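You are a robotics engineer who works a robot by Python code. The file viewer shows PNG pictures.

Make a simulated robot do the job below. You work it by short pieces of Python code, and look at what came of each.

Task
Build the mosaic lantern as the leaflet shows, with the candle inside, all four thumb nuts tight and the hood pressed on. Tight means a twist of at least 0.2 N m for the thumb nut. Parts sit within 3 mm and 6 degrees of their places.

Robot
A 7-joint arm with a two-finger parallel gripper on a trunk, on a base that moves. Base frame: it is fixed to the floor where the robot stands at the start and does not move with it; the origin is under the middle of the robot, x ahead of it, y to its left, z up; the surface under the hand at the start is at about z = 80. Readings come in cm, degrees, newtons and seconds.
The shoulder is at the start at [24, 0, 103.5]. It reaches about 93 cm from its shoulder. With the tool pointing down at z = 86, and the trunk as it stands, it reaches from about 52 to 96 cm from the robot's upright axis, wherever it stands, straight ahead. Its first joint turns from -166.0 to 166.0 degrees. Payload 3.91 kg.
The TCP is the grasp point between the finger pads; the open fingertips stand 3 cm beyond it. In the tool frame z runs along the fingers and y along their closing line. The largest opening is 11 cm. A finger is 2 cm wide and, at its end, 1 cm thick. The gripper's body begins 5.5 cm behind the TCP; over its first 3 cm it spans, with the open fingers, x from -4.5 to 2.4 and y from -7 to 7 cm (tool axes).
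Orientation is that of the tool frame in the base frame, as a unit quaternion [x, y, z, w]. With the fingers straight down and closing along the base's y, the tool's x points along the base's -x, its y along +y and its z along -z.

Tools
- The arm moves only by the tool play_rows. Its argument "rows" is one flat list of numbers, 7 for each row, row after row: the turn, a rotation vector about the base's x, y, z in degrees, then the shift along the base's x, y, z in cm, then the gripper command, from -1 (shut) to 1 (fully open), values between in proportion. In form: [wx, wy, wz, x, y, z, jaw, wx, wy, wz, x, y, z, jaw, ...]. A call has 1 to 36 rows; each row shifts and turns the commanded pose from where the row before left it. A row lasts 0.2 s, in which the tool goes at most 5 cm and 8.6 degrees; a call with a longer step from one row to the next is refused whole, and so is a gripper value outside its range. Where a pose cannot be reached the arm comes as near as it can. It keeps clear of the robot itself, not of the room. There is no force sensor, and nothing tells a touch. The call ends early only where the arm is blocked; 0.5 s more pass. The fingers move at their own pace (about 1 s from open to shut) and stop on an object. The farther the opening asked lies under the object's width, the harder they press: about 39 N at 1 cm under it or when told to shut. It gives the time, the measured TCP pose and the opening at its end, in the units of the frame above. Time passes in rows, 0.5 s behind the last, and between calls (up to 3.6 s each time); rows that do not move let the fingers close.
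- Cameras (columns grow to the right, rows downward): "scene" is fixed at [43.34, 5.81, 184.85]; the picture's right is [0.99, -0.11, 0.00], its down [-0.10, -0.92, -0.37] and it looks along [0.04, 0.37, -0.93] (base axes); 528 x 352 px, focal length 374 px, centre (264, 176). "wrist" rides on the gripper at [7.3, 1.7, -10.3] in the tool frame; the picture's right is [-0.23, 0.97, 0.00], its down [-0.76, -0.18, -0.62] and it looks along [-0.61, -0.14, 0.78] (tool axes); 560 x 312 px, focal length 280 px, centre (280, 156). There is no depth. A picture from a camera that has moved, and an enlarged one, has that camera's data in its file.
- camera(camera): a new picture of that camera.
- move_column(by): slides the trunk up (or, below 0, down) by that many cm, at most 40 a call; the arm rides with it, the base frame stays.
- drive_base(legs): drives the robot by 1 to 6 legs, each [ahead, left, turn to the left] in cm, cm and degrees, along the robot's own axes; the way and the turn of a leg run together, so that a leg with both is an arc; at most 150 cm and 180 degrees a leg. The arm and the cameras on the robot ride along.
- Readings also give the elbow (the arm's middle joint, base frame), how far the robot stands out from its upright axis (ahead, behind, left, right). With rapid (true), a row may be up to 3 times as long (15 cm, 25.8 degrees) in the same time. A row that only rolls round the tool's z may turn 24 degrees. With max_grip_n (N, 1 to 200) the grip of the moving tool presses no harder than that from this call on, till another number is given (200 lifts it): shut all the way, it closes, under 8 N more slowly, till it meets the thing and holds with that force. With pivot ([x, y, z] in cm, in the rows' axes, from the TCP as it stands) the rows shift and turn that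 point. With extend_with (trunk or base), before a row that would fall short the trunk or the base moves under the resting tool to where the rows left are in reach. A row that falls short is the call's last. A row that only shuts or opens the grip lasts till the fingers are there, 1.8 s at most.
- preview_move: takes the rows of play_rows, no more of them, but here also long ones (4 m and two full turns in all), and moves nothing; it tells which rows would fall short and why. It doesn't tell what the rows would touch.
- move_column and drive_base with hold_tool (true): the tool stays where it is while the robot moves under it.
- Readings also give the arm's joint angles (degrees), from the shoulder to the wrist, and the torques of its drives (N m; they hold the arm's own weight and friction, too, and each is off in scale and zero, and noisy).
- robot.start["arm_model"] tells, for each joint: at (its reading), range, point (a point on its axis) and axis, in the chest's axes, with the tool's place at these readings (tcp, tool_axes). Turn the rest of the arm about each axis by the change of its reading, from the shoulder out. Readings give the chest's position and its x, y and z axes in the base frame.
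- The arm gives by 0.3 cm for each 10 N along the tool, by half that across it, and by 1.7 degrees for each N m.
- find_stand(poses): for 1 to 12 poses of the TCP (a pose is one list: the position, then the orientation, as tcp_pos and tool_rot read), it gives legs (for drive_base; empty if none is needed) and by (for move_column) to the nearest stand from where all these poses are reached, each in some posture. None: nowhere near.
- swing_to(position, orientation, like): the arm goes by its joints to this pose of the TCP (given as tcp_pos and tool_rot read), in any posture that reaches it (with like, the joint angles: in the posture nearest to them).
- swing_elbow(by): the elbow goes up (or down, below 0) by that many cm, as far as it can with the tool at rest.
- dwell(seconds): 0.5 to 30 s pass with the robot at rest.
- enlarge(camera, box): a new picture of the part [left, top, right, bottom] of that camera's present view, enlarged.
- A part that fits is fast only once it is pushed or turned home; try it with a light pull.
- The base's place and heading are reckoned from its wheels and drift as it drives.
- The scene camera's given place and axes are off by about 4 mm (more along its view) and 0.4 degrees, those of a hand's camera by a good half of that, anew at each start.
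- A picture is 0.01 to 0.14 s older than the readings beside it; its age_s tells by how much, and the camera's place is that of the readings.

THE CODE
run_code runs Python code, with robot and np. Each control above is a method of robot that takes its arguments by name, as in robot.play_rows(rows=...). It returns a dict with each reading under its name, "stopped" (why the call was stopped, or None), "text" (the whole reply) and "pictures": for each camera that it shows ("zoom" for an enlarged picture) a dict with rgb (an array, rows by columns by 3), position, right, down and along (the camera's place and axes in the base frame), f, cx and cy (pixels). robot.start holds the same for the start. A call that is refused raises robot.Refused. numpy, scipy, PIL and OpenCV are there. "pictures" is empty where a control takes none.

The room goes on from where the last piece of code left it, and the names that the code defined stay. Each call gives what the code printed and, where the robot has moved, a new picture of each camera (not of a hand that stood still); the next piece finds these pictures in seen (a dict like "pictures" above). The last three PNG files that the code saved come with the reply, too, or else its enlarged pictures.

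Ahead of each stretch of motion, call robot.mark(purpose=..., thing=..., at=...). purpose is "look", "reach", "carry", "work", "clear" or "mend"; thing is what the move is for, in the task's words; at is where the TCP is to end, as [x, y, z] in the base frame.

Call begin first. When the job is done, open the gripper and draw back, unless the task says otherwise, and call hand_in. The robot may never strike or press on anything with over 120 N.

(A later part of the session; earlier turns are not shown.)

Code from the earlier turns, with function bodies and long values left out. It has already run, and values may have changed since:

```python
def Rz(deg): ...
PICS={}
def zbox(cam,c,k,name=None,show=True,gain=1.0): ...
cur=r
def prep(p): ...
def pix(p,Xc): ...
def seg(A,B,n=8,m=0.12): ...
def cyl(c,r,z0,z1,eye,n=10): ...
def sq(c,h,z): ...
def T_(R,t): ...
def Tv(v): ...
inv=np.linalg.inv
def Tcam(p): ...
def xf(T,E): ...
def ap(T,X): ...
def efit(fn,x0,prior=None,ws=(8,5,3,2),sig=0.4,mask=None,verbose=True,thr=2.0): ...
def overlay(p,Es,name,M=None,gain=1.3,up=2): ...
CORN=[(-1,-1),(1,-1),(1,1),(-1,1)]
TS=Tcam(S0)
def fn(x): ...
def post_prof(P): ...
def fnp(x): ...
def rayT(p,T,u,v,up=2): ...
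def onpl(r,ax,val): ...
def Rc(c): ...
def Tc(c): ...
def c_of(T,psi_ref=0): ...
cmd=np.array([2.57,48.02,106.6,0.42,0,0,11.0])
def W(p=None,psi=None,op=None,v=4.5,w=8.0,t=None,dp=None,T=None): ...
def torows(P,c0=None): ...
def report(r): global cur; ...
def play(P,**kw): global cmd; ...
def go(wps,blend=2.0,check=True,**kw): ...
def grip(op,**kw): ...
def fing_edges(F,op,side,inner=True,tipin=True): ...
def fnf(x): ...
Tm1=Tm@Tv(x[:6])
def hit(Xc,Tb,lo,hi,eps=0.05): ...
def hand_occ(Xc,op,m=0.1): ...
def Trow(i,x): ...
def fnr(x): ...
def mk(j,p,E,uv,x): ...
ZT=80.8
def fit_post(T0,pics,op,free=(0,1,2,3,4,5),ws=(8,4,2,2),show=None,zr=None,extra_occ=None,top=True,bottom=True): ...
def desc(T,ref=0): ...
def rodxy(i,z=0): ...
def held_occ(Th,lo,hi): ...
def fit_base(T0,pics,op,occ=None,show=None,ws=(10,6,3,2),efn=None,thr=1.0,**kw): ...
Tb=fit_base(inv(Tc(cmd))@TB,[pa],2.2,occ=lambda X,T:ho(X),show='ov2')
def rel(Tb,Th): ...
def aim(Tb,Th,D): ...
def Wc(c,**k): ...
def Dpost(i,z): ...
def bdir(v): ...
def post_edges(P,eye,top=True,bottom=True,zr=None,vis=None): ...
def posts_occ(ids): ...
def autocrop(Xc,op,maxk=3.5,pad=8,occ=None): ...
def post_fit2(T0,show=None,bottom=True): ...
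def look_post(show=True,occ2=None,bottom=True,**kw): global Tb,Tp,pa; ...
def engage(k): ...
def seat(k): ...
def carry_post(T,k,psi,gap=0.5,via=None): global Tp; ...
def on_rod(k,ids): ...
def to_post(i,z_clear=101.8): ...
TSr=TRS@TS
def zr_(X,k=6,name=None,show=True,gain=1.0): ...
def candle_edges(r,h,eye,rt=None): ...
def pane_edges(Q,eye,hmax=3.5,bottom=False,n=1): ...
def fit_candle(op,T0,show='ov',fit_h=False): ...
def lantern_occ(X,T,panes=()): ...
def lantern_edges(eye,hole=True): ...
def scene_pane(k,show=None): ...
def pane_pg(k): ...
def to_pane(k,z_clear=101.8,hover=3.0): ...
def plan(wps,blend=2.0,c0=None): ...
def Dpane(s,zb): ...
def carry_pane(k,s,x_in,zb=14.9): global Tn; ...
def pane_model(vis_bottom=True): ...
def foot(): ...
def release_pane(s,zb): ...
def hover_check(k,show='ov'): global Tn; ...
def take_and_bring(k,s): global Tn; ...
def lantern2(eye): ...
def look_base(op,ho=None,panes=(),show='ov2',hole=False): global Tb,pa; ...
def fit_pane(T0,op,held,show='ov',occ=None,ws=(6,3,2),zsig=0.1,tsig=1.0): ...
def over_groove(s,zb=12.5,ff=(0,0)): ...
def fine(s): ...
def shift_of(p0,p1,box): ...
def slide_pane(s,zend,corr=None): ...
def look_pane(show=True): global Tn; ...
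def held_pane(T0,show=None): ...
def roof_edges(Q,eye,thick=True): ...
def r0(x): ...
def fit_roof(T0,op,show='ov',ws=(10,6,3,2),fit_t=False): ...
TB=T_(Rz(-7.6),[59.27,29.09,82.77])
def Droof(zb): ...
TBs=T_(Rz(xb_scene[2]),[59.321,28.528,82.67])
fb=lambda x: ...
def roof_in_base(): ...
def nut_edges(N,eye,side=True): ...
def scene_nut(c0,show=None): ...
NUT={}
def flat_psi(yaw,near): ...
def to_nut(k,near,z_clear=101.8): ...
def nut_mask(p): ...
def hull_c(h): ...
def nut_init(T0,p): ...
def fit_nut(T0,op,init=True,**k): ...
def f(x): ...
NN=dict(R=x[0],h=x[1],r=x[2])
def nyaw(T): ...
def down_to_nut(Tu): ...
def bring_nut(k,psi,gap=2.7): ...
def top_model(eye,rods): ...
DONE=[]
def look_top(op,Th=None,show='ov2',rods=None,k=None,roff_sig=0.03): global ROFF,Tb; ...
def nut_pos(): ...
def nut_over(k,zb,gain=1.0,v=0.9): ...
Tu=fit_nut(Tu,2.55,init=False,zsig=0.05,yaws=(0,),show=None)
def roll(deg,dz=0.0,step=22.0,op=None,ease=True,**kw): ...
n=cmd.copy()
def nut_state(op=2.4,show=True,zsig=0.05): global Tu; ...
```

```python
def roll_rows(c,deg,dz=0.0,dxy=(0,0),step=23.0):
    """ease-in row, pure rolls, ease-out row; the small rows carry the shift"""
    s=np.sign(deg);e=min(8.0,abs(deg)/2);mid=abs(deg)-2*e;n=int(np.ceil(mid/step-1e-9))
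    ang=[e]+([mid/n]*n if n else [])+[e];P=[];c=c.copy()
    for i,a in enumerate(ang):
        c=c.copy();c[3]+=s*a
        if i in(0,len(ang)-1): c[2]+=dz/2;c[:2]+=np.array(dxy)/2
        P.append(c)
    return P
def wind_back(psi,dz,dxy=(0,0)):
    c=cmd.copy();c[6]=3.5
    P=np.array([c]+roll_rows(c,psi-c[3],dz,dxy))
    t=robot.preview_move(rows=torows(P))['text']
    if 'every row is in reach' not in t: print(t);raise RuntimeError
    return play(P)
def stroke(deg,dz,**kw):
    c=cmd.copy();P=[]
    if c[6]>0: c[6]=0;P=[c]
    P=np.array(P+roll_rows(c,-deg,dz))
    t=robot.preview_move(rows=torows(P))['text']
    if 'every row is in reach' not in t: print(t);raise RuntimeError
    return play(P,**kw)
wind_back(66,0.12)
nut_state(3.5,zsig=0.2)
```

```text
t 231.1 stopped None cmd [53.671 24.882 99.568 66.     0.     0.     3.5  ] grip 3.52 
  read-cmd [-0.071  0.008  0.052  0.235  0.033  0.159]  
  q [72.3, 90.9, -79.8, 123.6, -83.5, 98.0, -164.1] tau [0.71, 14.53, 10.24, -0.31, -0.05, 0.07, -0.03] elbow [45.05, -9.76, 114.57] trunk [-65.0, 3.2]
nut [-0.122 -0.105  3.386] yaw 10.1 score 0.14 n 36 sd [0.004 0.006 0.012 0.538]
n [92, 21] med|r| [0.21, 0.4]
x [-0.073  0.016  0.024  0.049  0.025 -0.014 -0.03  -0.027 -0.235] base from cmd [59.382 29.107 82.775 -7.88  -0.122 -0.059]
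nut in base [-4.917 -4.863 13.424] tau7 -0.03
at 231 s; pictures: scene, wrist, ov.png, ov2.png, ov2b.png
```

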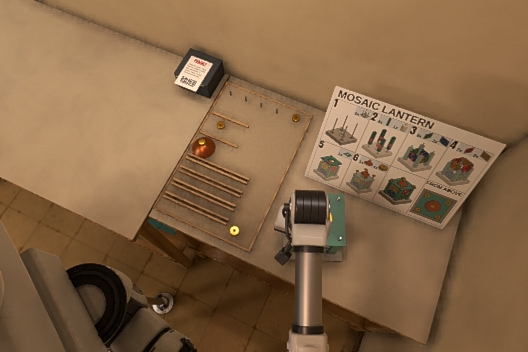

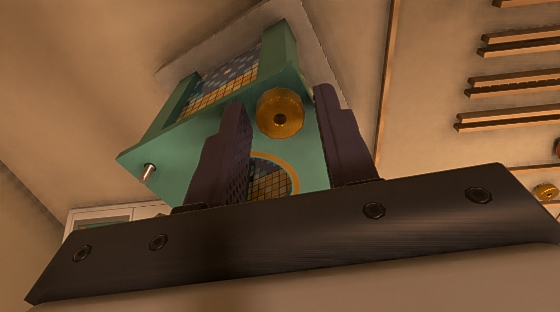

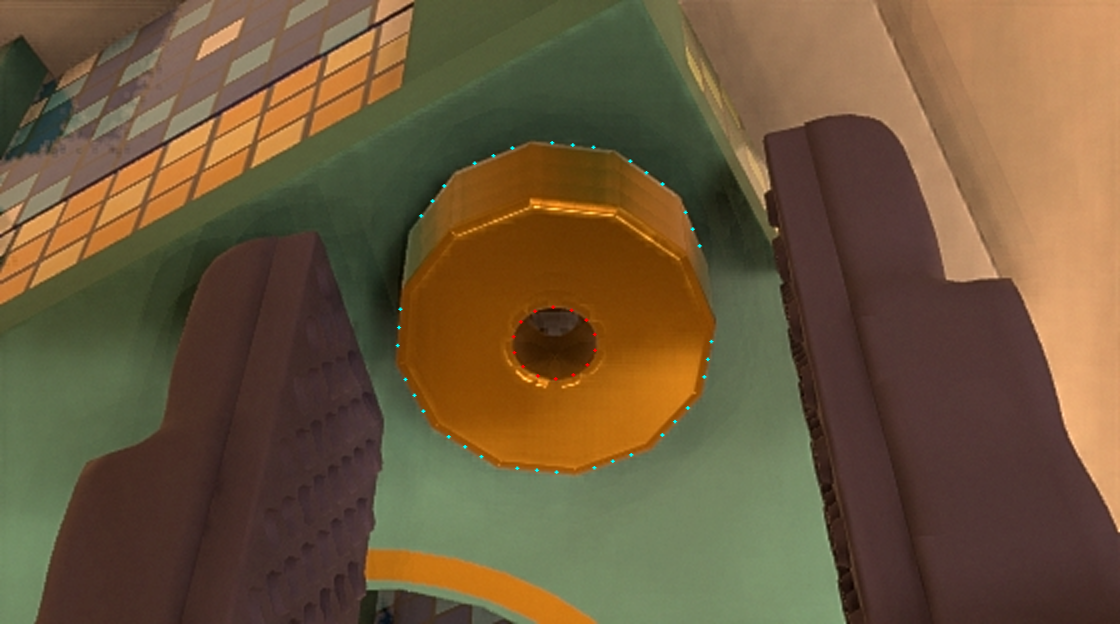

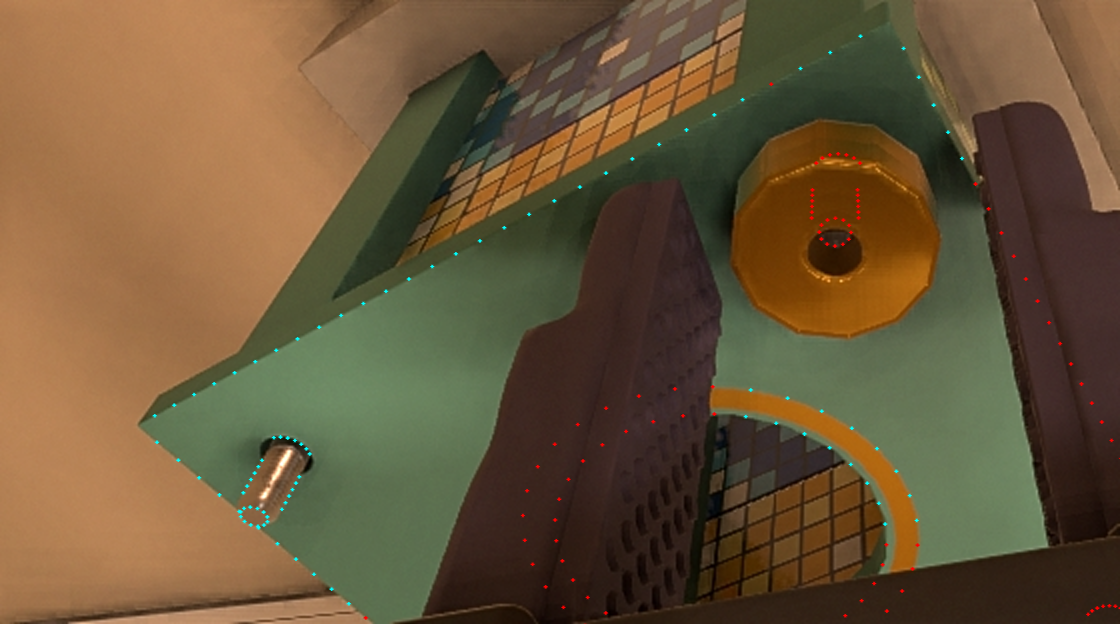

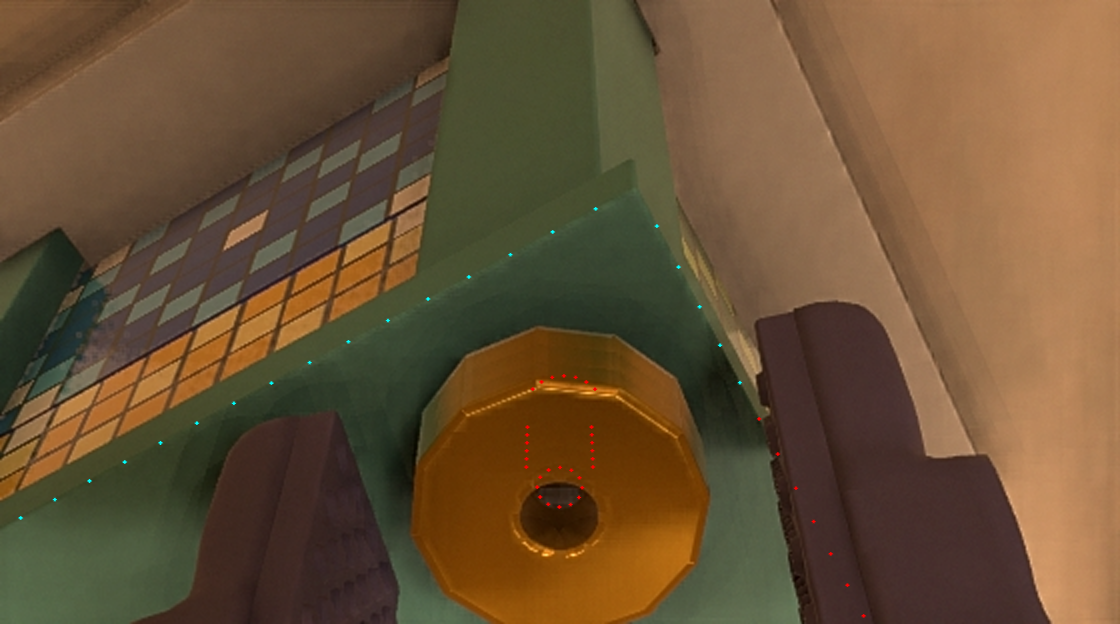

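```python
def rod_in_tool(k,z=13.9): return ap(Tb,[CORN[k][0]*5,CORN[k][1]*5,z])
def nut_height(k,op,show=None):
    """nut on the rod's axis: fit height, side play and yaw"""
    global Tu
    p=zbox('wrist',(281,112),3.4);res=[]
    for yw in (0,10,20):
        T1=Tb@T_(Rz(yw),[CORN[k][0]*5,CORN[k][1]*5,NZ]);Em=nut_edges(NN,(inv(T1)@Tm1)[:3,3],True)[:-14]
        TT=lambda x:T1@Tv([x[0],x[1],x[2],0,0,x[3]])
        f=lambda x:[(p,xf(inv(Tm1)@TT(x),Em))]
        x,sd,M=efit(f,np.zeros(4),prior=lambda x:np.array([x[0]/0.002,x[1]/0.002,x[2]/0.3]),ws=(9,6,3,2),mask=lambda j,p,E,uv,x:~hand_occ(E[:,0],op,0.03),thr=1.0,verbose=False)
        m,n,ok=M[0];E=f(x)[0][1];r=np.abs(((pix(p,E[:,0])-m)*n).sum(1))[ok];res.append((np.mean(np.minimum(r,1.5)),TT(x),E,M[0]))
    res.sort(key=lambda t:t[0]);sc,Tu,E,M=res[0]
    if show: overlay(p,E,show,M,1.5)
    z=rel(Tb,Tu)[2];print('   nut foot %.3f  in tool %s yaw %.1f score %.2f tau7 %.2f'%(z,Tu[:3,3],nyaw(Tu),sc,cur['joint torques'][6]));return z
import io,contextlib
def quiet(fn,*a,**k):
    with contextlib.redirect_stdout(io.StringIO()): return fn(*a,**k)
def measure(k,op,show=None):
    Th=inv(Tc(cmd))@TB@Dpost(k,NZ)
    quiet(look_top,op,Th,show=None,roff_sig=0.02,rods=[i for i in range(4) if i!=k and i not in DONE])
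    return nut_height(k,op,show)
ROFF=np.array([-0.03,-0.028,-0.17]);NZ=13.63
measure(0,3.5)
for i in range(2):
    stroke(328,-0.12);NZ-=0.125
    measure(0,2.4)
    e=Rc(cmd).apply(rod_in_tool(0)*[1,1,0])[:2]
    wind_back(66,0.0)
    measure(0,3.5,show='ov')
```

```text
nut foot 13.635  in tool [ 0.024 -0.068  3.177] yaw 8.6 score 0.62 tau7 -0.03
t 235.6 stopped None cmd [  53.671   24.882   99.448 -262.       0.       0.       0.   ] grip 2.34 
  read-cmd [-0.071  0.078  0.132 -0.135 -0.064 -0.248]  
  q [73.9, 109.2, -89.8, 123.6, -73.9, 79.7, 160.9] tau [0.75, 14.41, 9.5, -1.36, -0.1, -0.04, -0.03] elbow [43.1, -9.15, 125.73] trunk [-65.0, 3.2]
   nut foot 13.560  in tool [0.115 0.015 3.152] yaw -10.4 score 0.75 tau7 -0.03
t 239.9 stopped None cmd [53.671 24.882 99.448 66.     0.     0.     3.5  ] grip 3.57 
  read-cmd [-0.081  0.058  0.162 -0.082  0.     0.   ]  
  q [72.3, 91.2, -80.0, 123.5, -83.4, 97.7, -163.7] tau [1.38, 14.77, 9.62, -0.4, -0.17, -0.11, -0.05] elbow [45.1, -9.91, 114.74] trunk [-65.0, 3.2]
   nut foot 13.564  in tool [ 0.083 -0.026  3.168] yaw -5.3 score 0.76 tau7 -0.05
t 244.6 stopped None cmd [  53.671   24.882   99.328 -262.       0.       0.       0.   ] grip 2.35 
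  read-cmd [-0.061 -0.052  0.092 -0.296 -0.312 -0.183]  
  q [74.0, 110.0, -89.9, 123.7, -73.4, 79.4, 160.8] tau [-1.43, 13.72, 10.03, -1.1, 0.44, -0.77, -0.07] elbow [43.13, -9.44, 125.52] trunk [-65.0, 3.2]
   nut foot 13.466  in tool [-0.018  0.013  3.13 ] yaw 7.4 score 0.70 tau7 -0.07
t 248.9 stopped None cmd [53.671 24.882 99.328 66.     0.     0.     3.5  ] grip 3.57 
  read-cmd [-0.111  0.058  0.042  0.014  0.029 -0.254]  
  q [72.4, 91.0, -80.5, 123.9, -84.1, 97.3, -163.8] tau [0.5, 14.2, 10.1, -0.27, -0.06, 0.09, -0.13] elbow [45.26, -10.16, 114.74] trunk [-65.0, 3.2]
   nut foot 13.472  in tool [ 0.006 -0.031  3.104] yaw 8.2 score 0.89 tau7 -0.13
at 249 s; pictures: scene, wrist, ov.png
```

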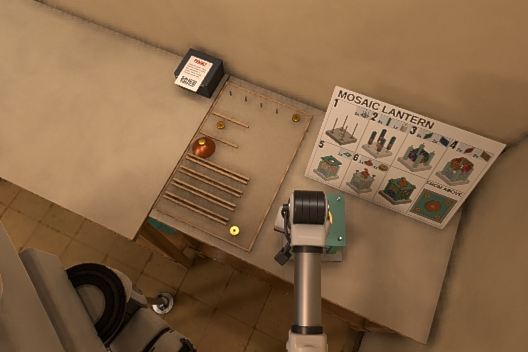

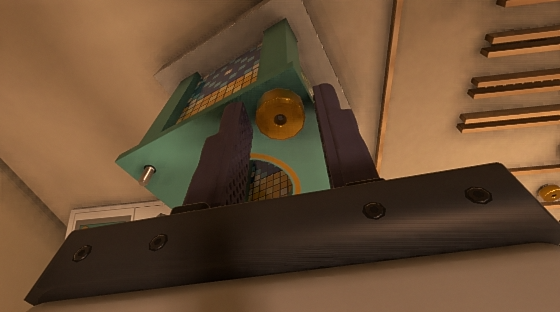

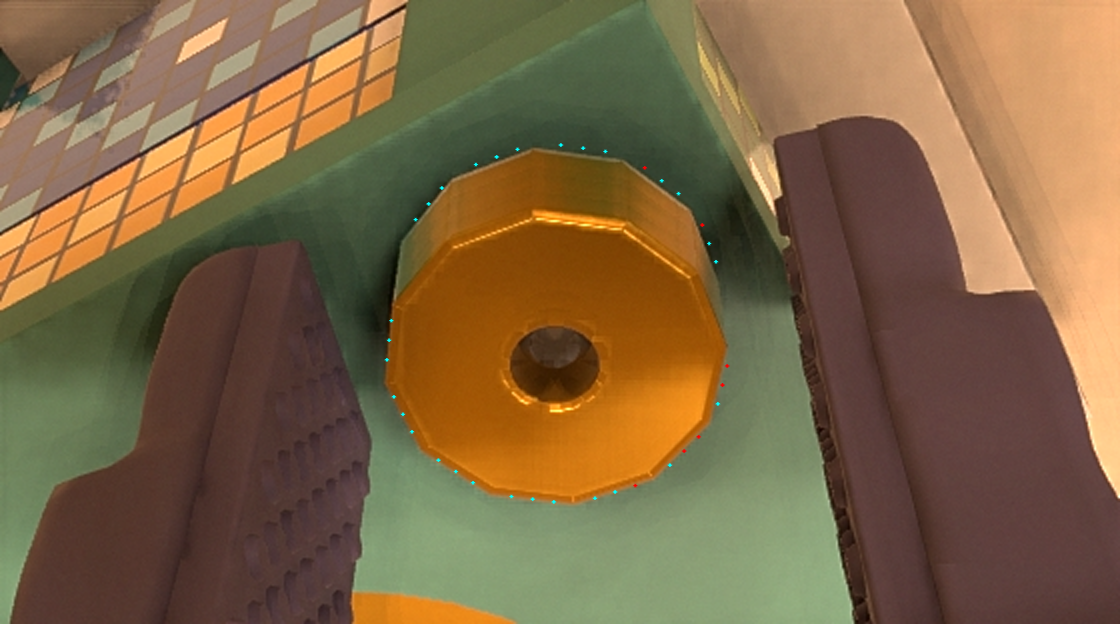

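```python
NN=dict(R=1.305,h=1.0,r=0.34)
def run_down(k,psi0,maxn,deg=328,zgrip=3.22):
    """hand is open at psi0 around the nut; returns True once the nut is seated"""
    global NZ
    for i in range(maxn):
        quiet(stroke,deg,-0.09,max_grip_n=12);NZ-=0.09
        tau=cur['joint torques'][6];print('stroke',i,'q7',cur['joint angles'][6],'grip',cur['grip_width'],'t',cur['clock'])
        z=measure(k,2.4)
        if tau>0.08: NZ=z;return True
        NZ=0.5*(NZ+z)
        dz=np.clip(0.6*(zgrip-Tu[2,3]),-0.12,0.12)
        quiet(wind_back,psi0,dz);z=measure(k,3.5);NZ=0.5*(NZ+z)
    return False
NZ=13.48
print(run_down(0,66,4))
```

```text
stroke 0 q7 160.9 grip 2.38 t 253.7
   nut foot 13.412  in tool [-0.141  0.021  3.067] yaw -6.7 score 0.59 tau7 -0.03
   nut foot 13.408  in tool [ 0.044 -0.033  3.218] yaw -3.8 score 0.65 tau7 -0.08
stroke 1 q7 160.6 grip 2.34 t 262.5
   nut foot 13.321  in tool [-0.115  0.017  3.192] yaw 7.6 score 0.52 tau7 -0.03
   nut foot 13.343  in tool [ 0.075 -0.003  3.132] yaw 10.2 score 0.46 tau7 -0.04
stroke 2 q7 160.2 grip 2.52 t 271.7
   nut foot 13.285  in tool [0.087 0.015 3.175] yaw 14.7 score 0.44 tau7 0.06
   nut foot 13.281  in tool [ 0.066 -0.088  3.17 ] yaw -13.9 score 0.68 tau7 -0.12
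stroke 3 q7 160.7 grip 2.54 t 281.4
   nut foot 13.314  in tool [0.115 0.014 3.035] yaw -14.0 score 0.45 tau7 -0.10
   nut foot 13.289  in tool [ 0.091 -0.017  3.159] yaw 13.6 score 0.52 tau7 -0.10
False
at 286 s; pictures: scene, wrist, 656_zoom.png, 657_zoom.png, 658_zoom.png
```

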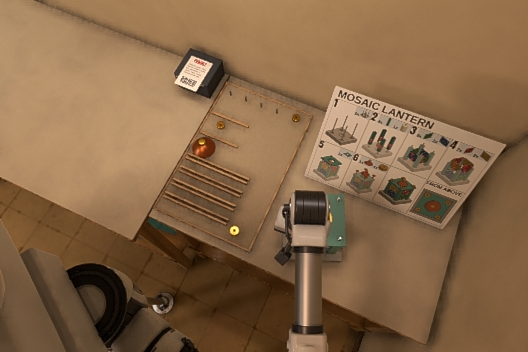

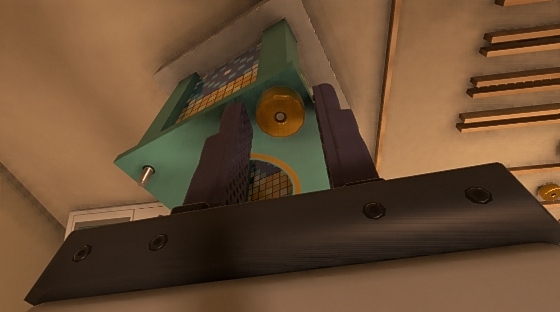

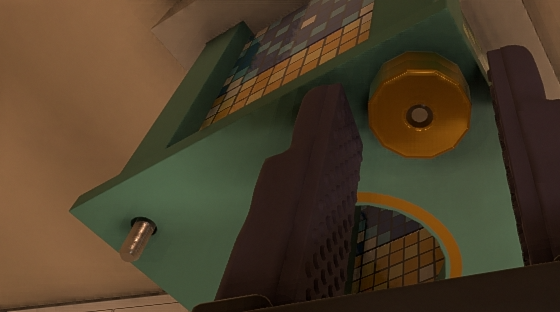

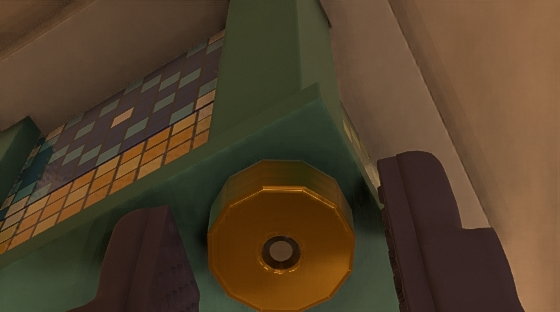

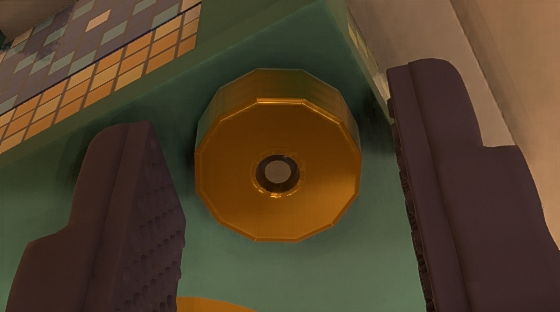

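```python
def tighten_step(deg,k=0):
    c=cmd.copy();c[3]-=deg
    quiet(play,np.array([c]))
    print('psi %.0f q7 %.1f tau7 %.2f grip %.2f'%(cmd[3],cur['joint angles'][6],cur['joint torques'][6],cur['grip_width']));return cur['joint torques'][6]
grip(0,max_grip_n=35);measure(0,2.4)
for i in range(5):
    t=tighten_step(6);measure(0,2.4,show='ov')
    if t>0.3: break
print(rel(np.eye(4),Tc(cmd)@Tb))
```

```text
t 287.0 stopped None cmd [53.671 24.882 99.215 66.     0.     0.     0.   ] grip 2.39 
  read-cmd [ 0.029 -0.082  0.075  0.331 -0.129 -0.221]  
  q [71.9, 89.0, -79.3, 123.7, -85.0, 99.5, -163.8] tau [1.22, 14.65, 9.76, -0.43, 0.1, -0.1, 0.27] elbow [45.46, -9.73, 113.68] trunk [-65.0, 3.2]
   nut foot 13.325  in tool [0.094 0.005 3.134] yaw 13.3 score 0.41 tau7 0.27
psi 60 q7 -158.4 tau7 0.38 grip 2.39
   nut foot 13.362  in tool [ 0.121 -0.017  3.098] yaw 9.5 score 0.82 tau7 0.38
[59.302 29.005 82.761 -8.648  0.083 -0.199]
at 288 s; pictures: scene, wrist, ov.png
```

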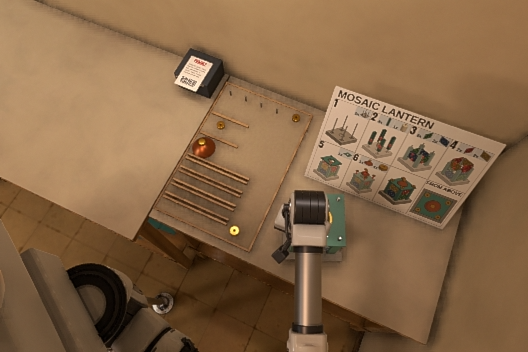

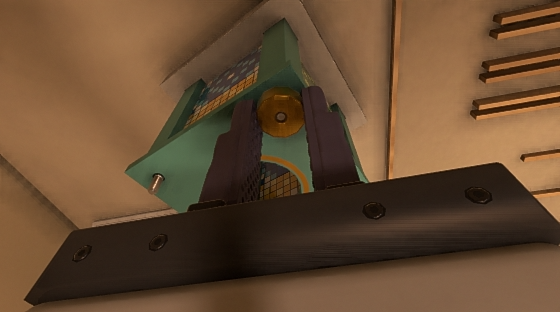

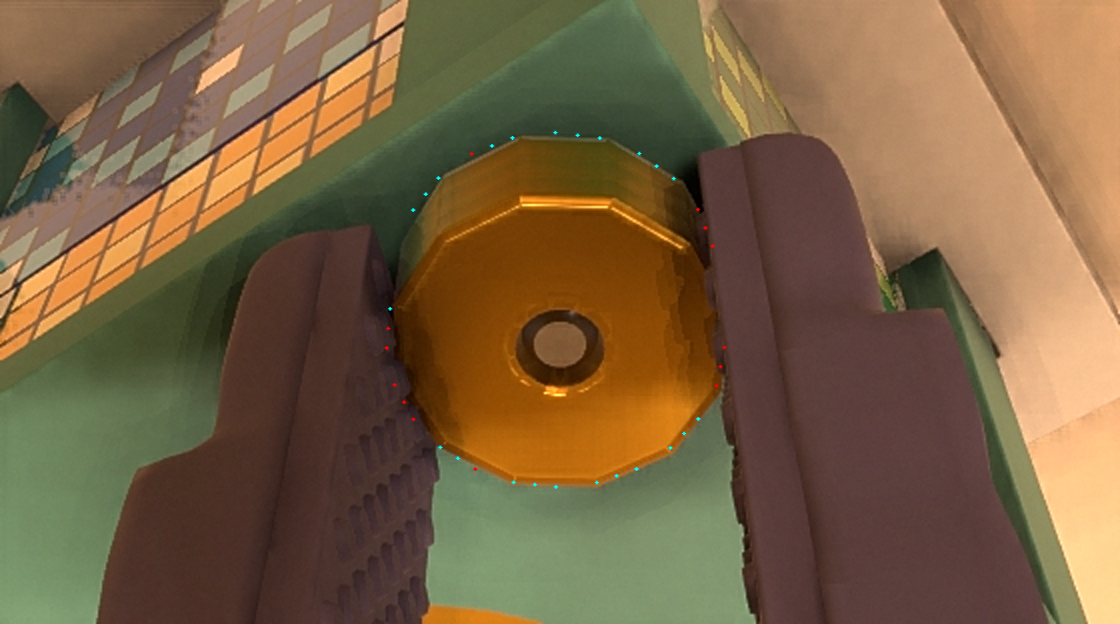

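```python
robot.mark(purpose='clear',thing='thumb nut',at=[cmd[0],cmd[1],102])
grip(3.8);measure(0,3.8,show='ov');print(rel(np.eye(4),Tc(cmd)@Tb))
def scene_base(show=None):
    p=zr_([59,29,84],5);h=7.99
    Eb=np.concatenate([seg([-h,7.9,0],[-h,-7.9,0],24,0),seg([-7.9,-h,0],[7.9,-h,0],24,0),seg([h,-7.9,0],[h,-6.5,0],4,0),seg([-7.9,h,0],[-6,h,0],4,0)])
    f=lambda x:[(p,xf(inv(TS)@TBs@Tv([x[0],x[1],0,0,0,x[2]]),Eb))]
    def mk(j,p,E,uv,x):
        q=np.clip(uv.astype(int),0,[527,351]);a=p['rgb'][q[:,1],q[:,0]].astype(float);b=PICS['s_base5']
        u2=np.clip(pix(b,E[:,0]).astype(int),0,[527,351]);return np.abs(a-b['rgb'][u2[:,1],u2[:,0]]).max(1)<45
    x,sd,M=efit(f,[0,0,0],ws=(5,3,2),mask=mk);print('base moved in scene',x)
    if show: overlay(p,f(x)[0][1],show,M[0])
    return x
scene_base('ov2')
zbox('scene',(400,186),6,'leafnut',True,1.5);
```

```text
t 288.5 stopped None cmd [53.671 24.882 99.215 60.     0.     0.     3.8  ] grip 3.8 
  read-cmd [ 0.029 -0.082  0.075 -0.254 -0.142 -0.214]  
  q [72.0, 89.3, -79.4, 123.7, -84.8, 99.2, -157.3] tau [1.06, 15.01, 9.73, -0.08, -0.08, 0.04, -0.03] elbow [45.63, -9.78, 113.75] trunk [-65.0, 3.2]
   nut foot 13.315  in tool [0.08  0.006 3.158] yaw -12.1 score 0.42 tau7 -0.03
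[59.235 29.142 82.749 -7.624  0.035 -0.147]
n [24] med|r| [0.18]
base moved in scene [-0.027 -0.028 -0.288]
at 289 s; pictures: scene, wrist, ov.png, ov2.png, leafnut.png
```

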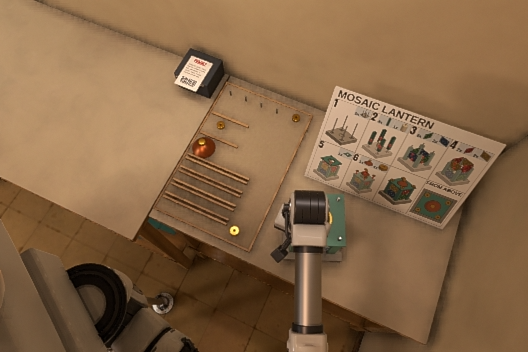

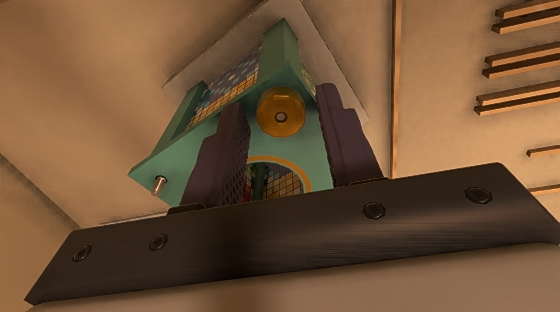

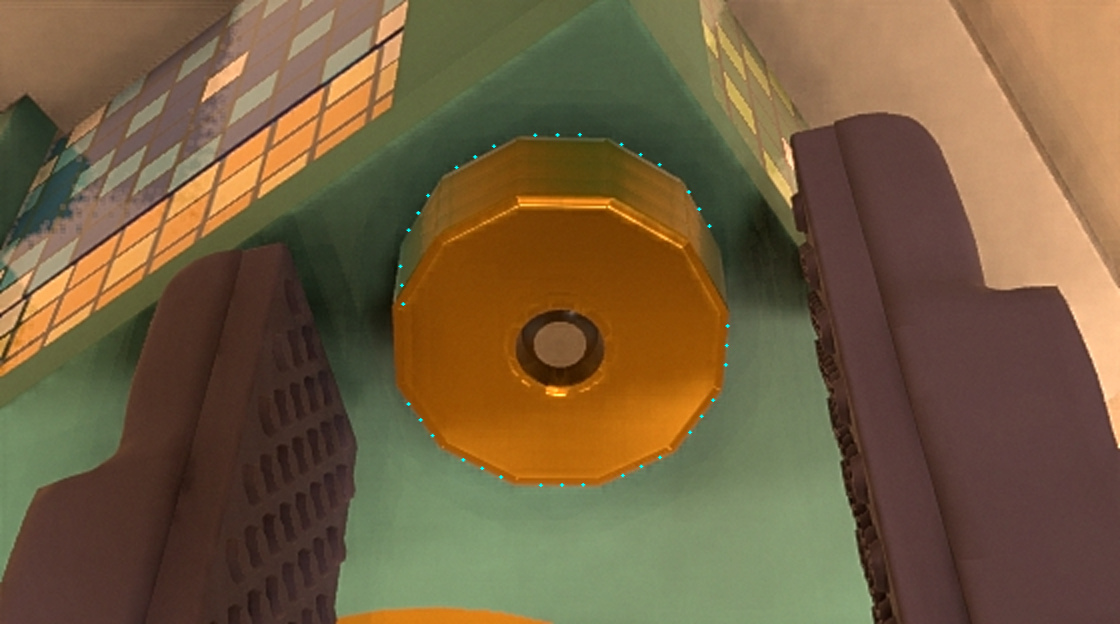

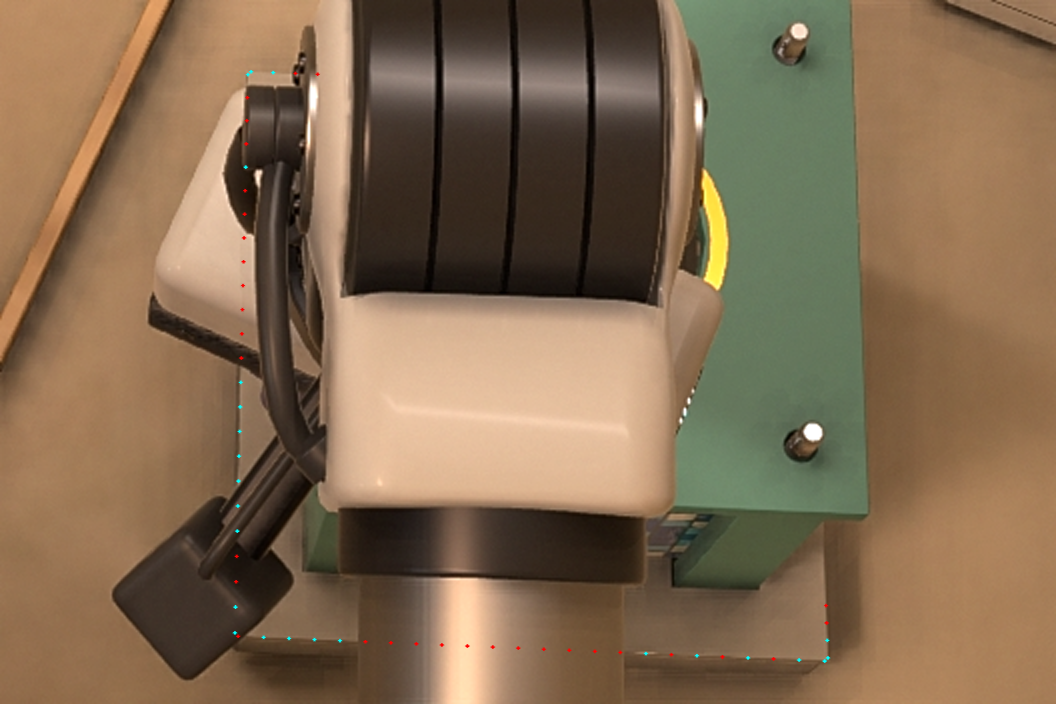

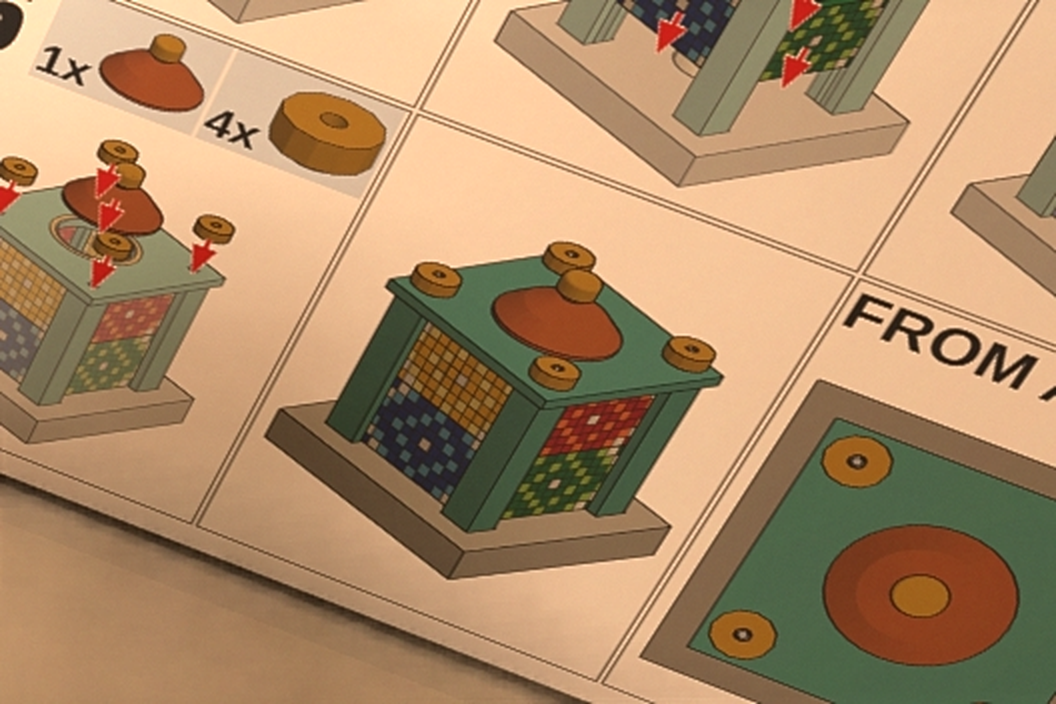

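```python
DONE.append(0)
TB=T_(Rz(-7.85),[59.25,29.08,82.76]);NN=dict(R=1.30,h=0.98,r=0.34);ZC=0.38
for k,(pn,uv) in {'F':('s_nutsR',(557,193)),'L':('s_hood',(623,215)),'N':('s_candle',(370,572))}.items():
    q=onpl(rayT(PICS[pn],TSr,*uv),2,ZT+ZC+1.0);NUT[k]=np.array([q[0],q[1],NUT[k][2]]);print(k,NUT[k])
def to_nut(k,psi,z_clear=102.0):
    x,y,yaw=NUT[k];c=cmd[:3].copy();pg=np.array([x,y,ZT+3.3])
    robot.mark(purpose='reach',thing='thumb nut',at=pg.tolist())
    d=pg[:2]-c[:2];L=np.linalg.norm(d);d/=L;s=0
    while np.linalg.norm(c[:2]+d*s-TB[:2,3])<14.5 or s<1: s+=0.5
    go([W([c[0],c[1],z_clear+0.8],v=2.5),W([*(c[:2]+d*s),z_clear],cmd[3]+(psi-cmd[3])*0.45,3.8,w=8.4),W(pg+[0,0,11],cmd[3]+(psi-cmd[3])*0.95,t=[0,0],w=8.4),W(pg+[0,0,3.5],psi,v=4),W(pg+[0,0,1.6],v=1.5)])
    return fit_nut(inv(Tc(cmd))@T_(Rz(yaw),[x,y,ZT+ZC]),3.8,zsig=0.02)
Tu=to_nut('N',-22)
```

```text
F [59.575 65.809  8.924]
L [35.715 65.474 27.651]
N [37.724 31.403 51.743]
t 292.4 stopped None cmd [ 37.724  31.403  85.7   -22.      0.      0.      3.8  ] grip 3.8 
  read-cmd [-0.124 -0.073 -0.05  -0.26  -0.068  0.247]  
  q [56.4, 95.7, -106.6, 141.9, -99.5, 75.4, -41.5] tau [0.82, 11.93, 8.25, 0.81, -0.11, 0.07, -0.13] elbow [49.94, -1.21, 116.03] trunk [-65.0, 3.2]
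nut [-0.059  0.129  4.514] yaw 8.1 score 0.46 n 50 sd [0.002 0.007 0.013 0.655]
at 292 s; pictures: scene, wrist, ov.png
```

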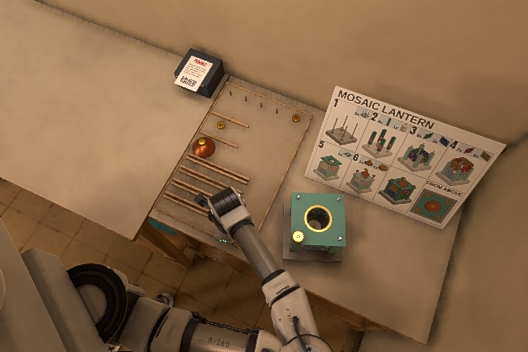

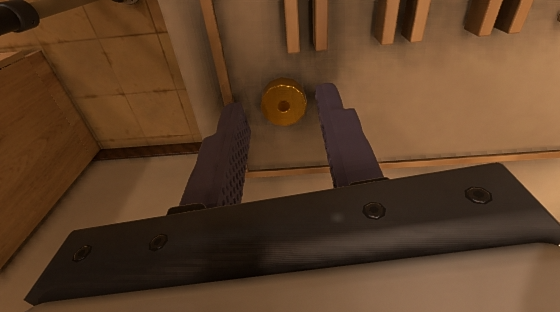

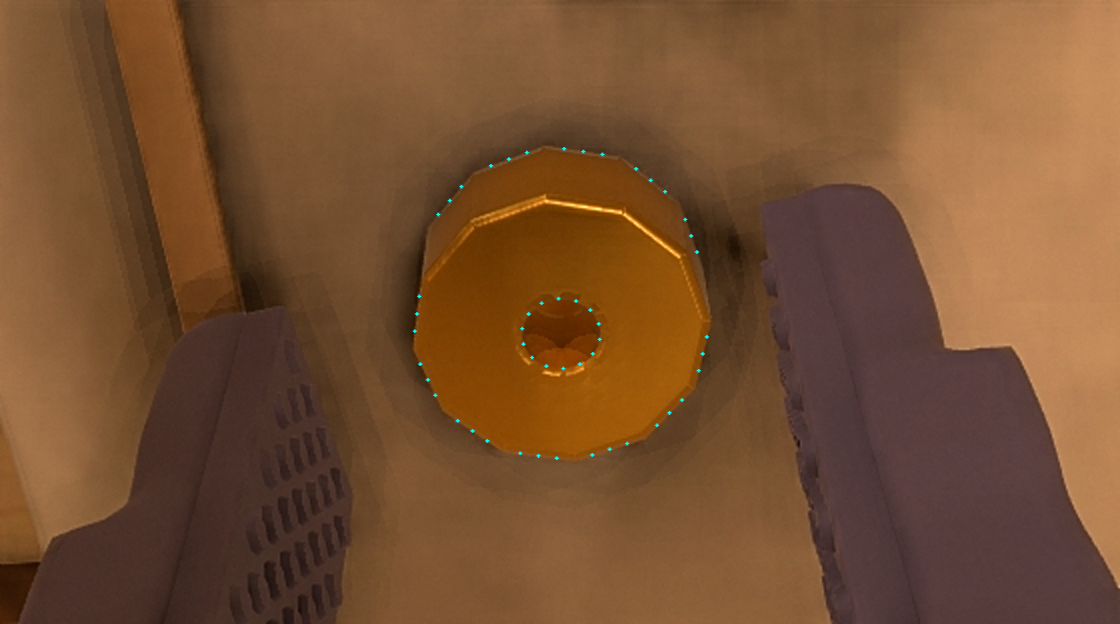

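```python
xs=scene_base();zr_([59,29,92],5,'chk',True,1.2)
def down_to_nut(Tu):
    Tw_=Tc(cmd)@Tu;z=cmd[2]-(Tu[2,3]-2.95)
    go([W([Tw_[0,3],Tw_[1,3],z+0.9],v=1.0),W([Tw_[0,3],Tw_[1,3],z],v=0.7)],blend=1.2)
    return fit_nut(inv(Tc(cmd))@Tw_,3.8,zsig=0.02,yaws=(0,),show=None)
def take_nut(k,psi):
    global Tu
    assert np.hypot(*Tu[:2,3])<0.45
    Tu=down_to_nut(Tu);assert np.hypot(*Tu[:2,3])<0.25
    grip(0,max_grip_n=25)
    bring_nut(k,psi,gap=1.8)
    Tu=fit_nut(Tu,2.45,init=False,zsig=0.01,yaws=(0,10,-10),show='ov')
    look_top(2.45,Tu,k=k,show='ov2');print('nut in base',nut_pos())
take_nut(1,46)
```

```text
n [35] med|r| [0.12]
base moved in scene [-0.038 -0.021 -0.237]
t 293.5 stopped None cmd [ 37.827  31.5    84.136 -22.      0.      0.      3.8  ] grip 3.8 
  read-cmd [-0.087 -0.02   0.074 -0.26  -0.068  0.247]  
  q [55.7, 94.5, -109.1, 141.0, -102.0, 74.6, -41.2] tau [0.98, 12.66, 7.86, 1.11, -0.14, -0.13, -0.06] elbow [49.84, -0.99, 114.99] trunk [-65.0, 3.2]
nut [-0.026  0.008  2.992] yaw 8.1 score 0.42 n 50 sd [0.002 0.006 0.011 0.586]
t 294.7 stopped None cmd [ 37.827  31.5    84.136 -22.      0.      0.      0.   ] grip 2.34 
  read-cmd [-0.087 -0.02   0.044 -0.26  -0.068  0.247]  
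  q [55.7, 94.5, -109.2, 141.0, -102.1, 74.6, -41.2] tau [1.13, 12.73, 8.04, 1.27, -0.07, 0.0, -0.09] elbow [49.84, -0.99, 114.99] trunk [-65.0, 3.2]
t 298.2 stopped None cmd [ 63.52   23.444 101.792  46.      0.      0.      0.   ] grip 2.33 
  read-cmd [ 0.03  -0.014  0.058  0.006 -0.045  0.105]  
  q [69.2, 98.2, -83.0, 104.5, -80.2, 94.8, -159.4] tau [0.55, 16.96, 10.73, -1.08, -0.13, -0.05, -0.09] elbow [46.14, -8.22, 118.86] trunk [-65.0, 3.2]
nut [-0.052  0.003  2.998] yaw 8.5 score 0.39 n 40 sd [0.003 0.006 0.009 0.748]
n [174, 44] med|r| [0.26, 0.5]
x [ 0.068  0.135  0.037 -0.007 -0.001 -0.012 -0.03  -0.04  -0.212] base from cmd [59.317 29.198 82.768 -7.979 -0.142 -0.176]
nut in base [ 5.022 -5.017 16.034]
at 298 s; pictures: scene, wrist, ov.png, ov2.png, ov2b.png
```

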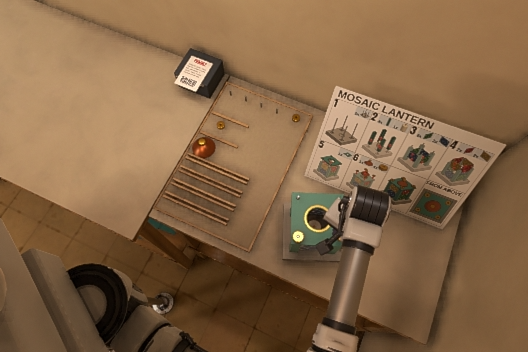

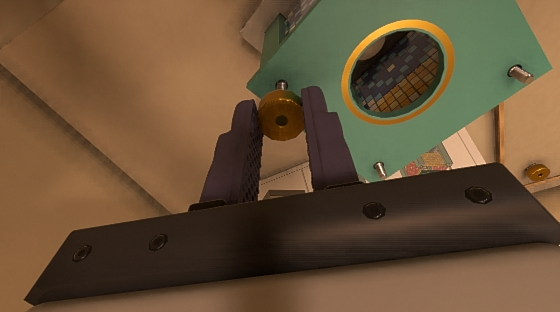

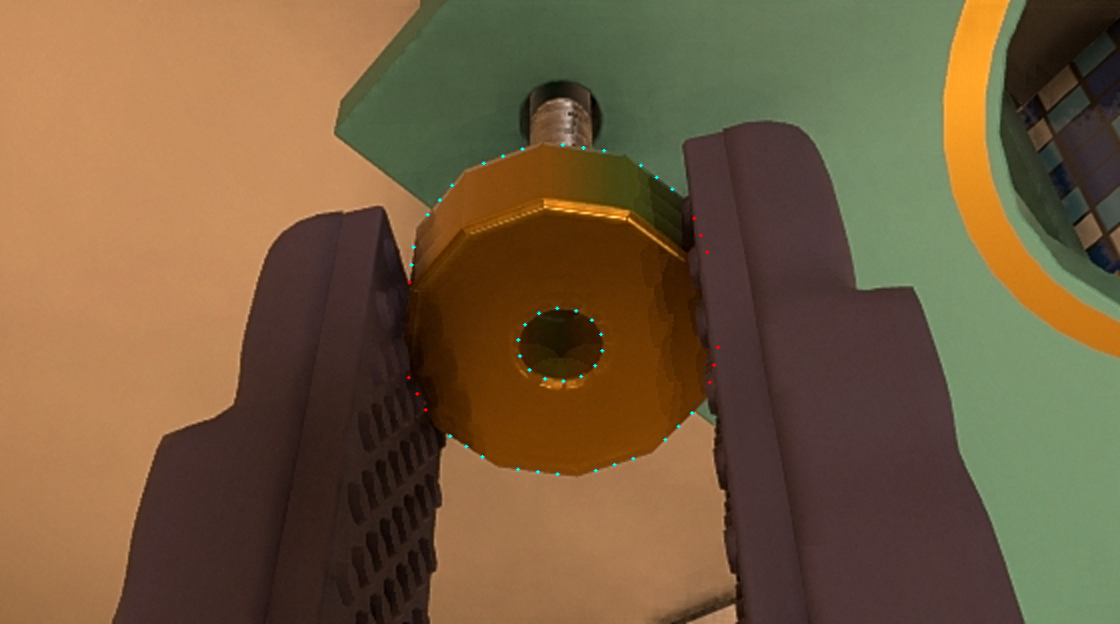

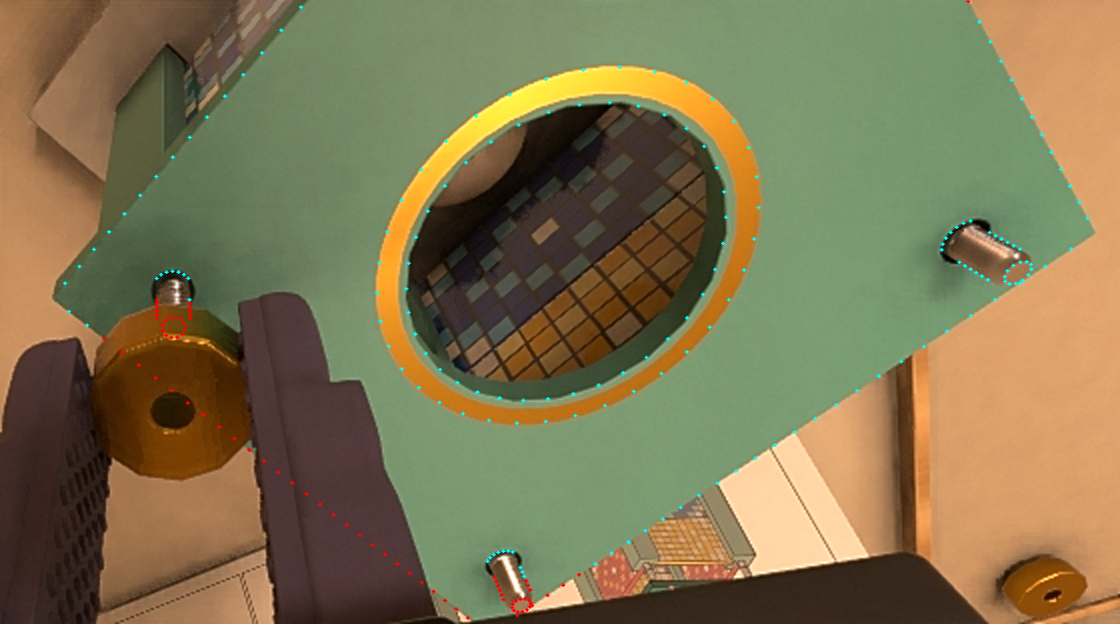

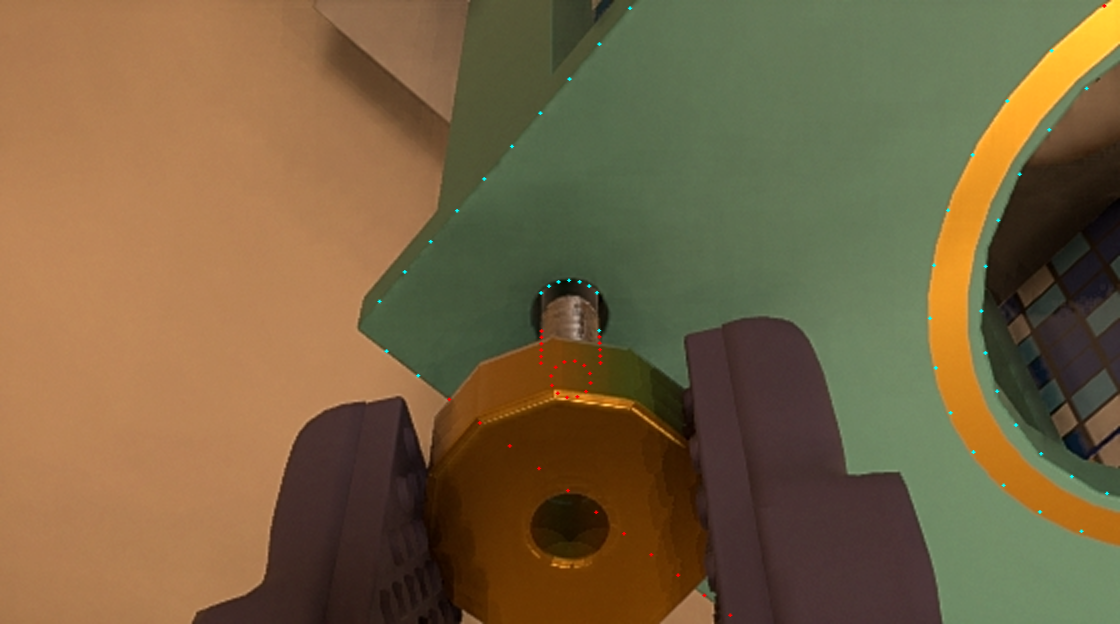

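```python
def set_on(k):
    global Tu
    nut_over(k,14.92)
    quiet(look_top,2.45,Tu,k=k,show=None);r=nut_pos();print('nut in base',r)
    e=np.array(CORN[k])*5-r[:2];assert np.abs(e).max()<0.25
    go([W(dp=bdir([*e,14.72-r[2]]),v=0.25),W(dp=[0,0,14.1-14.72],v=0.4)],blend=1)
    T_b=Tu.copy();Tu=fit_nut(Tu,2.45,init=False,zsig=0.01,yaws=(0,),show=None)
    quiet(look_top,2.45,Tu,k=k,show=None);r=nut_pos();print('nut in base',r,'moved in grip',(Tu-T_b)[:3,3])
    if abs(r[2]-14.1)>0.15 or np.abs((Tu-T_b)[:3,3]).max()>0.07: print('NOT on');return False
    robot.mark(purpose='work',thing='thumb nut',at=[cmd[0],cmd[1],cmd[2]-0.9])
    e=0.5*(np.array(CORN[k])*5-r[:2])
    go([W(dp=bdir([*e,13.64-r[2]]),v=0.25)],blend=1)
    Tu=fit_nut(Tu,2.45,init=False,zsig=0.02,yaws=(0,),show=None)
    quiet(look_top,2.45,Tu,k=k,show=None);print('nut in base',nut_pos())
    zbox('wrist',(280,110),4,'chk',True,1.6);return True
ROFF=np.array([-0.03,-0.04,-0.2])
set_on(1)
```

```text
t 299.2 stopped None cmd [ 63.501  23.464 100.678  46.      0.      0.      0.   ] grip 2.33 
  read-cmd [-0.121 -0.084 -0.008  0.006 -0.15   0.061]  
  q [69.3, 97.5, -84.0, 105.1, -81.2, 94.0, -159.2] tau [0.96, 16.75, 10.88, -1.04, -0.03, 0.06, -0.19] elbow [45.68, -8.25, 118.53] trunk [-65.0, 3.2]
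nut in base [ 4.942 -5.003 14.878]
t 300.2 stopped None cmd [63.558 23.46  99.901 46.     0.     0.     0.   ] grip 2.33 
  read-cmd [-0.118  0.05   0.089  0.006 -0.045  0.105]  
  q [69.2, 97.0, -84.7, 105.2, -81.8, 93.5, -159.1] tau [0.02, 17.24, 11.06, -0.66, -0.06, -0.1, -0.08] elbow [46.17, -8.14, 117.54] trunk [-65.0, 3.2]
nut [-0.047  0.006  2.996] yaw 8.2 score 0.32 n 40 sd [0.002 0.005 0.008 0.687]
nut in base [ 4.998 -4.927 14.138] moved in grip [ 0.005  0.004 -0.002]
t 301.0 stopped None cmd [63.554 23.423 99.403 46.     0.     0.     0.   ] grip 2.33 
  read-cmd [-0.134 -0.133  0.067  0.006 -0.045  0.105]  
  q [69.3, 96.6, -85.1, 105.3, -82.2, 93.2, -159.1] tau [0.39, 15.76, 10.17, -0.54, -0.24, -0.68, -0.05] elbow [46.2, -8.09, 117.71] trunk [-65.0, 3.2]
nut [-0.039  0.004  2.994] yaw 8.3 score 0.27 n 40 sd [0.002 0.007 0.011 0.672]
nut in base [ 4.986 -5.003 13.727]
at 301 s; pictures: scene, wrist, chk.png
```

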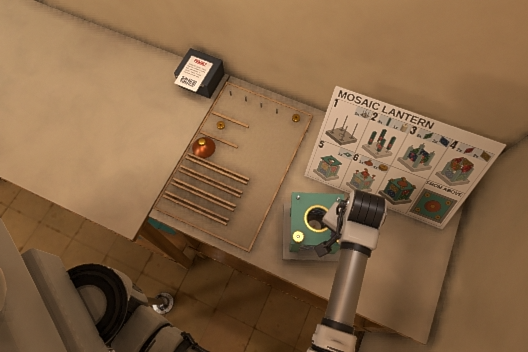

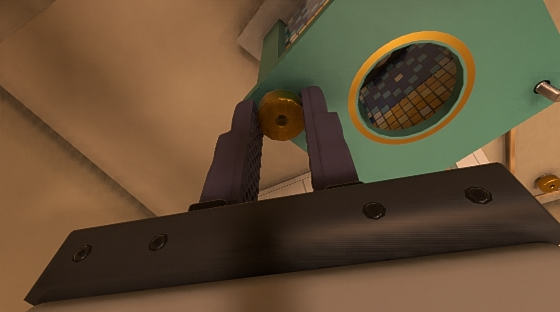

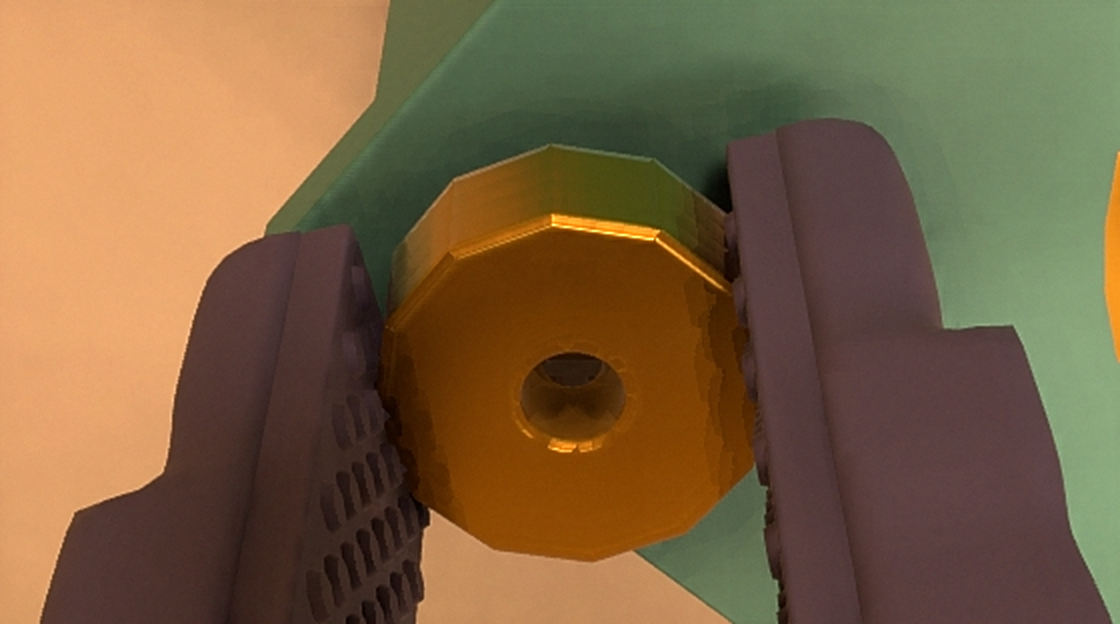

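```python
print(robot.start['arm_model'][6] if isinstance(robot.start['arm_model'],list) else robot.start['arm_model'])
robot.mark(purpose='work',thing='thumb nut',at=[cmd[0],cmd[1],cmd[2]-0.09])
quiet(stroke,324,-0.09,max_grip_n=25)
print(cmd,cur['joint angles'],cur['joint torques'][6],cur['grip_width'])
NZ=13.64
measure(1,2.45,'ov')
```

```text
{'at': [-66.09, 114.38, -79.79, 85.96, -65.91, 100.95, -23.41], 'range': [[-164.0, 164.0], [-66.0, 124.0], [-147.0, 147.0], [2.0, 147.0], [-164.0, 164.0], [-115.0, 115.0], [-172.0, 172.0]], 'point': [[10.0, 0.0, 10.0], [10.0, 0.0, 0.0], [13.99, 8.99, 4.46], [20.01, 31.15, 15.43], [11.16, 38.49, 19.03], [-10.9, 48.03, 23.69], [-10.9, 48.02, 16.69]], 'axis': [[0.0, 0.0, -1.0], [0.9142, -0.4052, 0.0], [0.3691, 0.8327, 0.4128], [-0.0026, -0.4432, 0.8964], [-0.9011, 0.3897, 0.1901], [-0.3969, -0.9179, 0.0004], [-0.0003, -0.0003, -1.0]], 'slides': [False, False, False, False, False, False, False], 'tcp': [-10.91, 48.02, 3.19], 'tool_axes': [[-1.0, -0.0005, 0.0003], [-0.0005, 1.0, -0.0003], [-0.0003, -0.0003, -1.0]]}
[  63.554   23.423   99.313 -278.       0.       0.       0.   ] [69.3, 110.6, -96.4, 105.7, -71.8, 78.6, 162.2] -0.1 2.33
   nut foot 13.602  in tool [-0.054 -0.006  3.032] yaw 7.7 score 0.33 tau7 -0.10
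at 305 s; pictures: scene, wrist, ov.png
```

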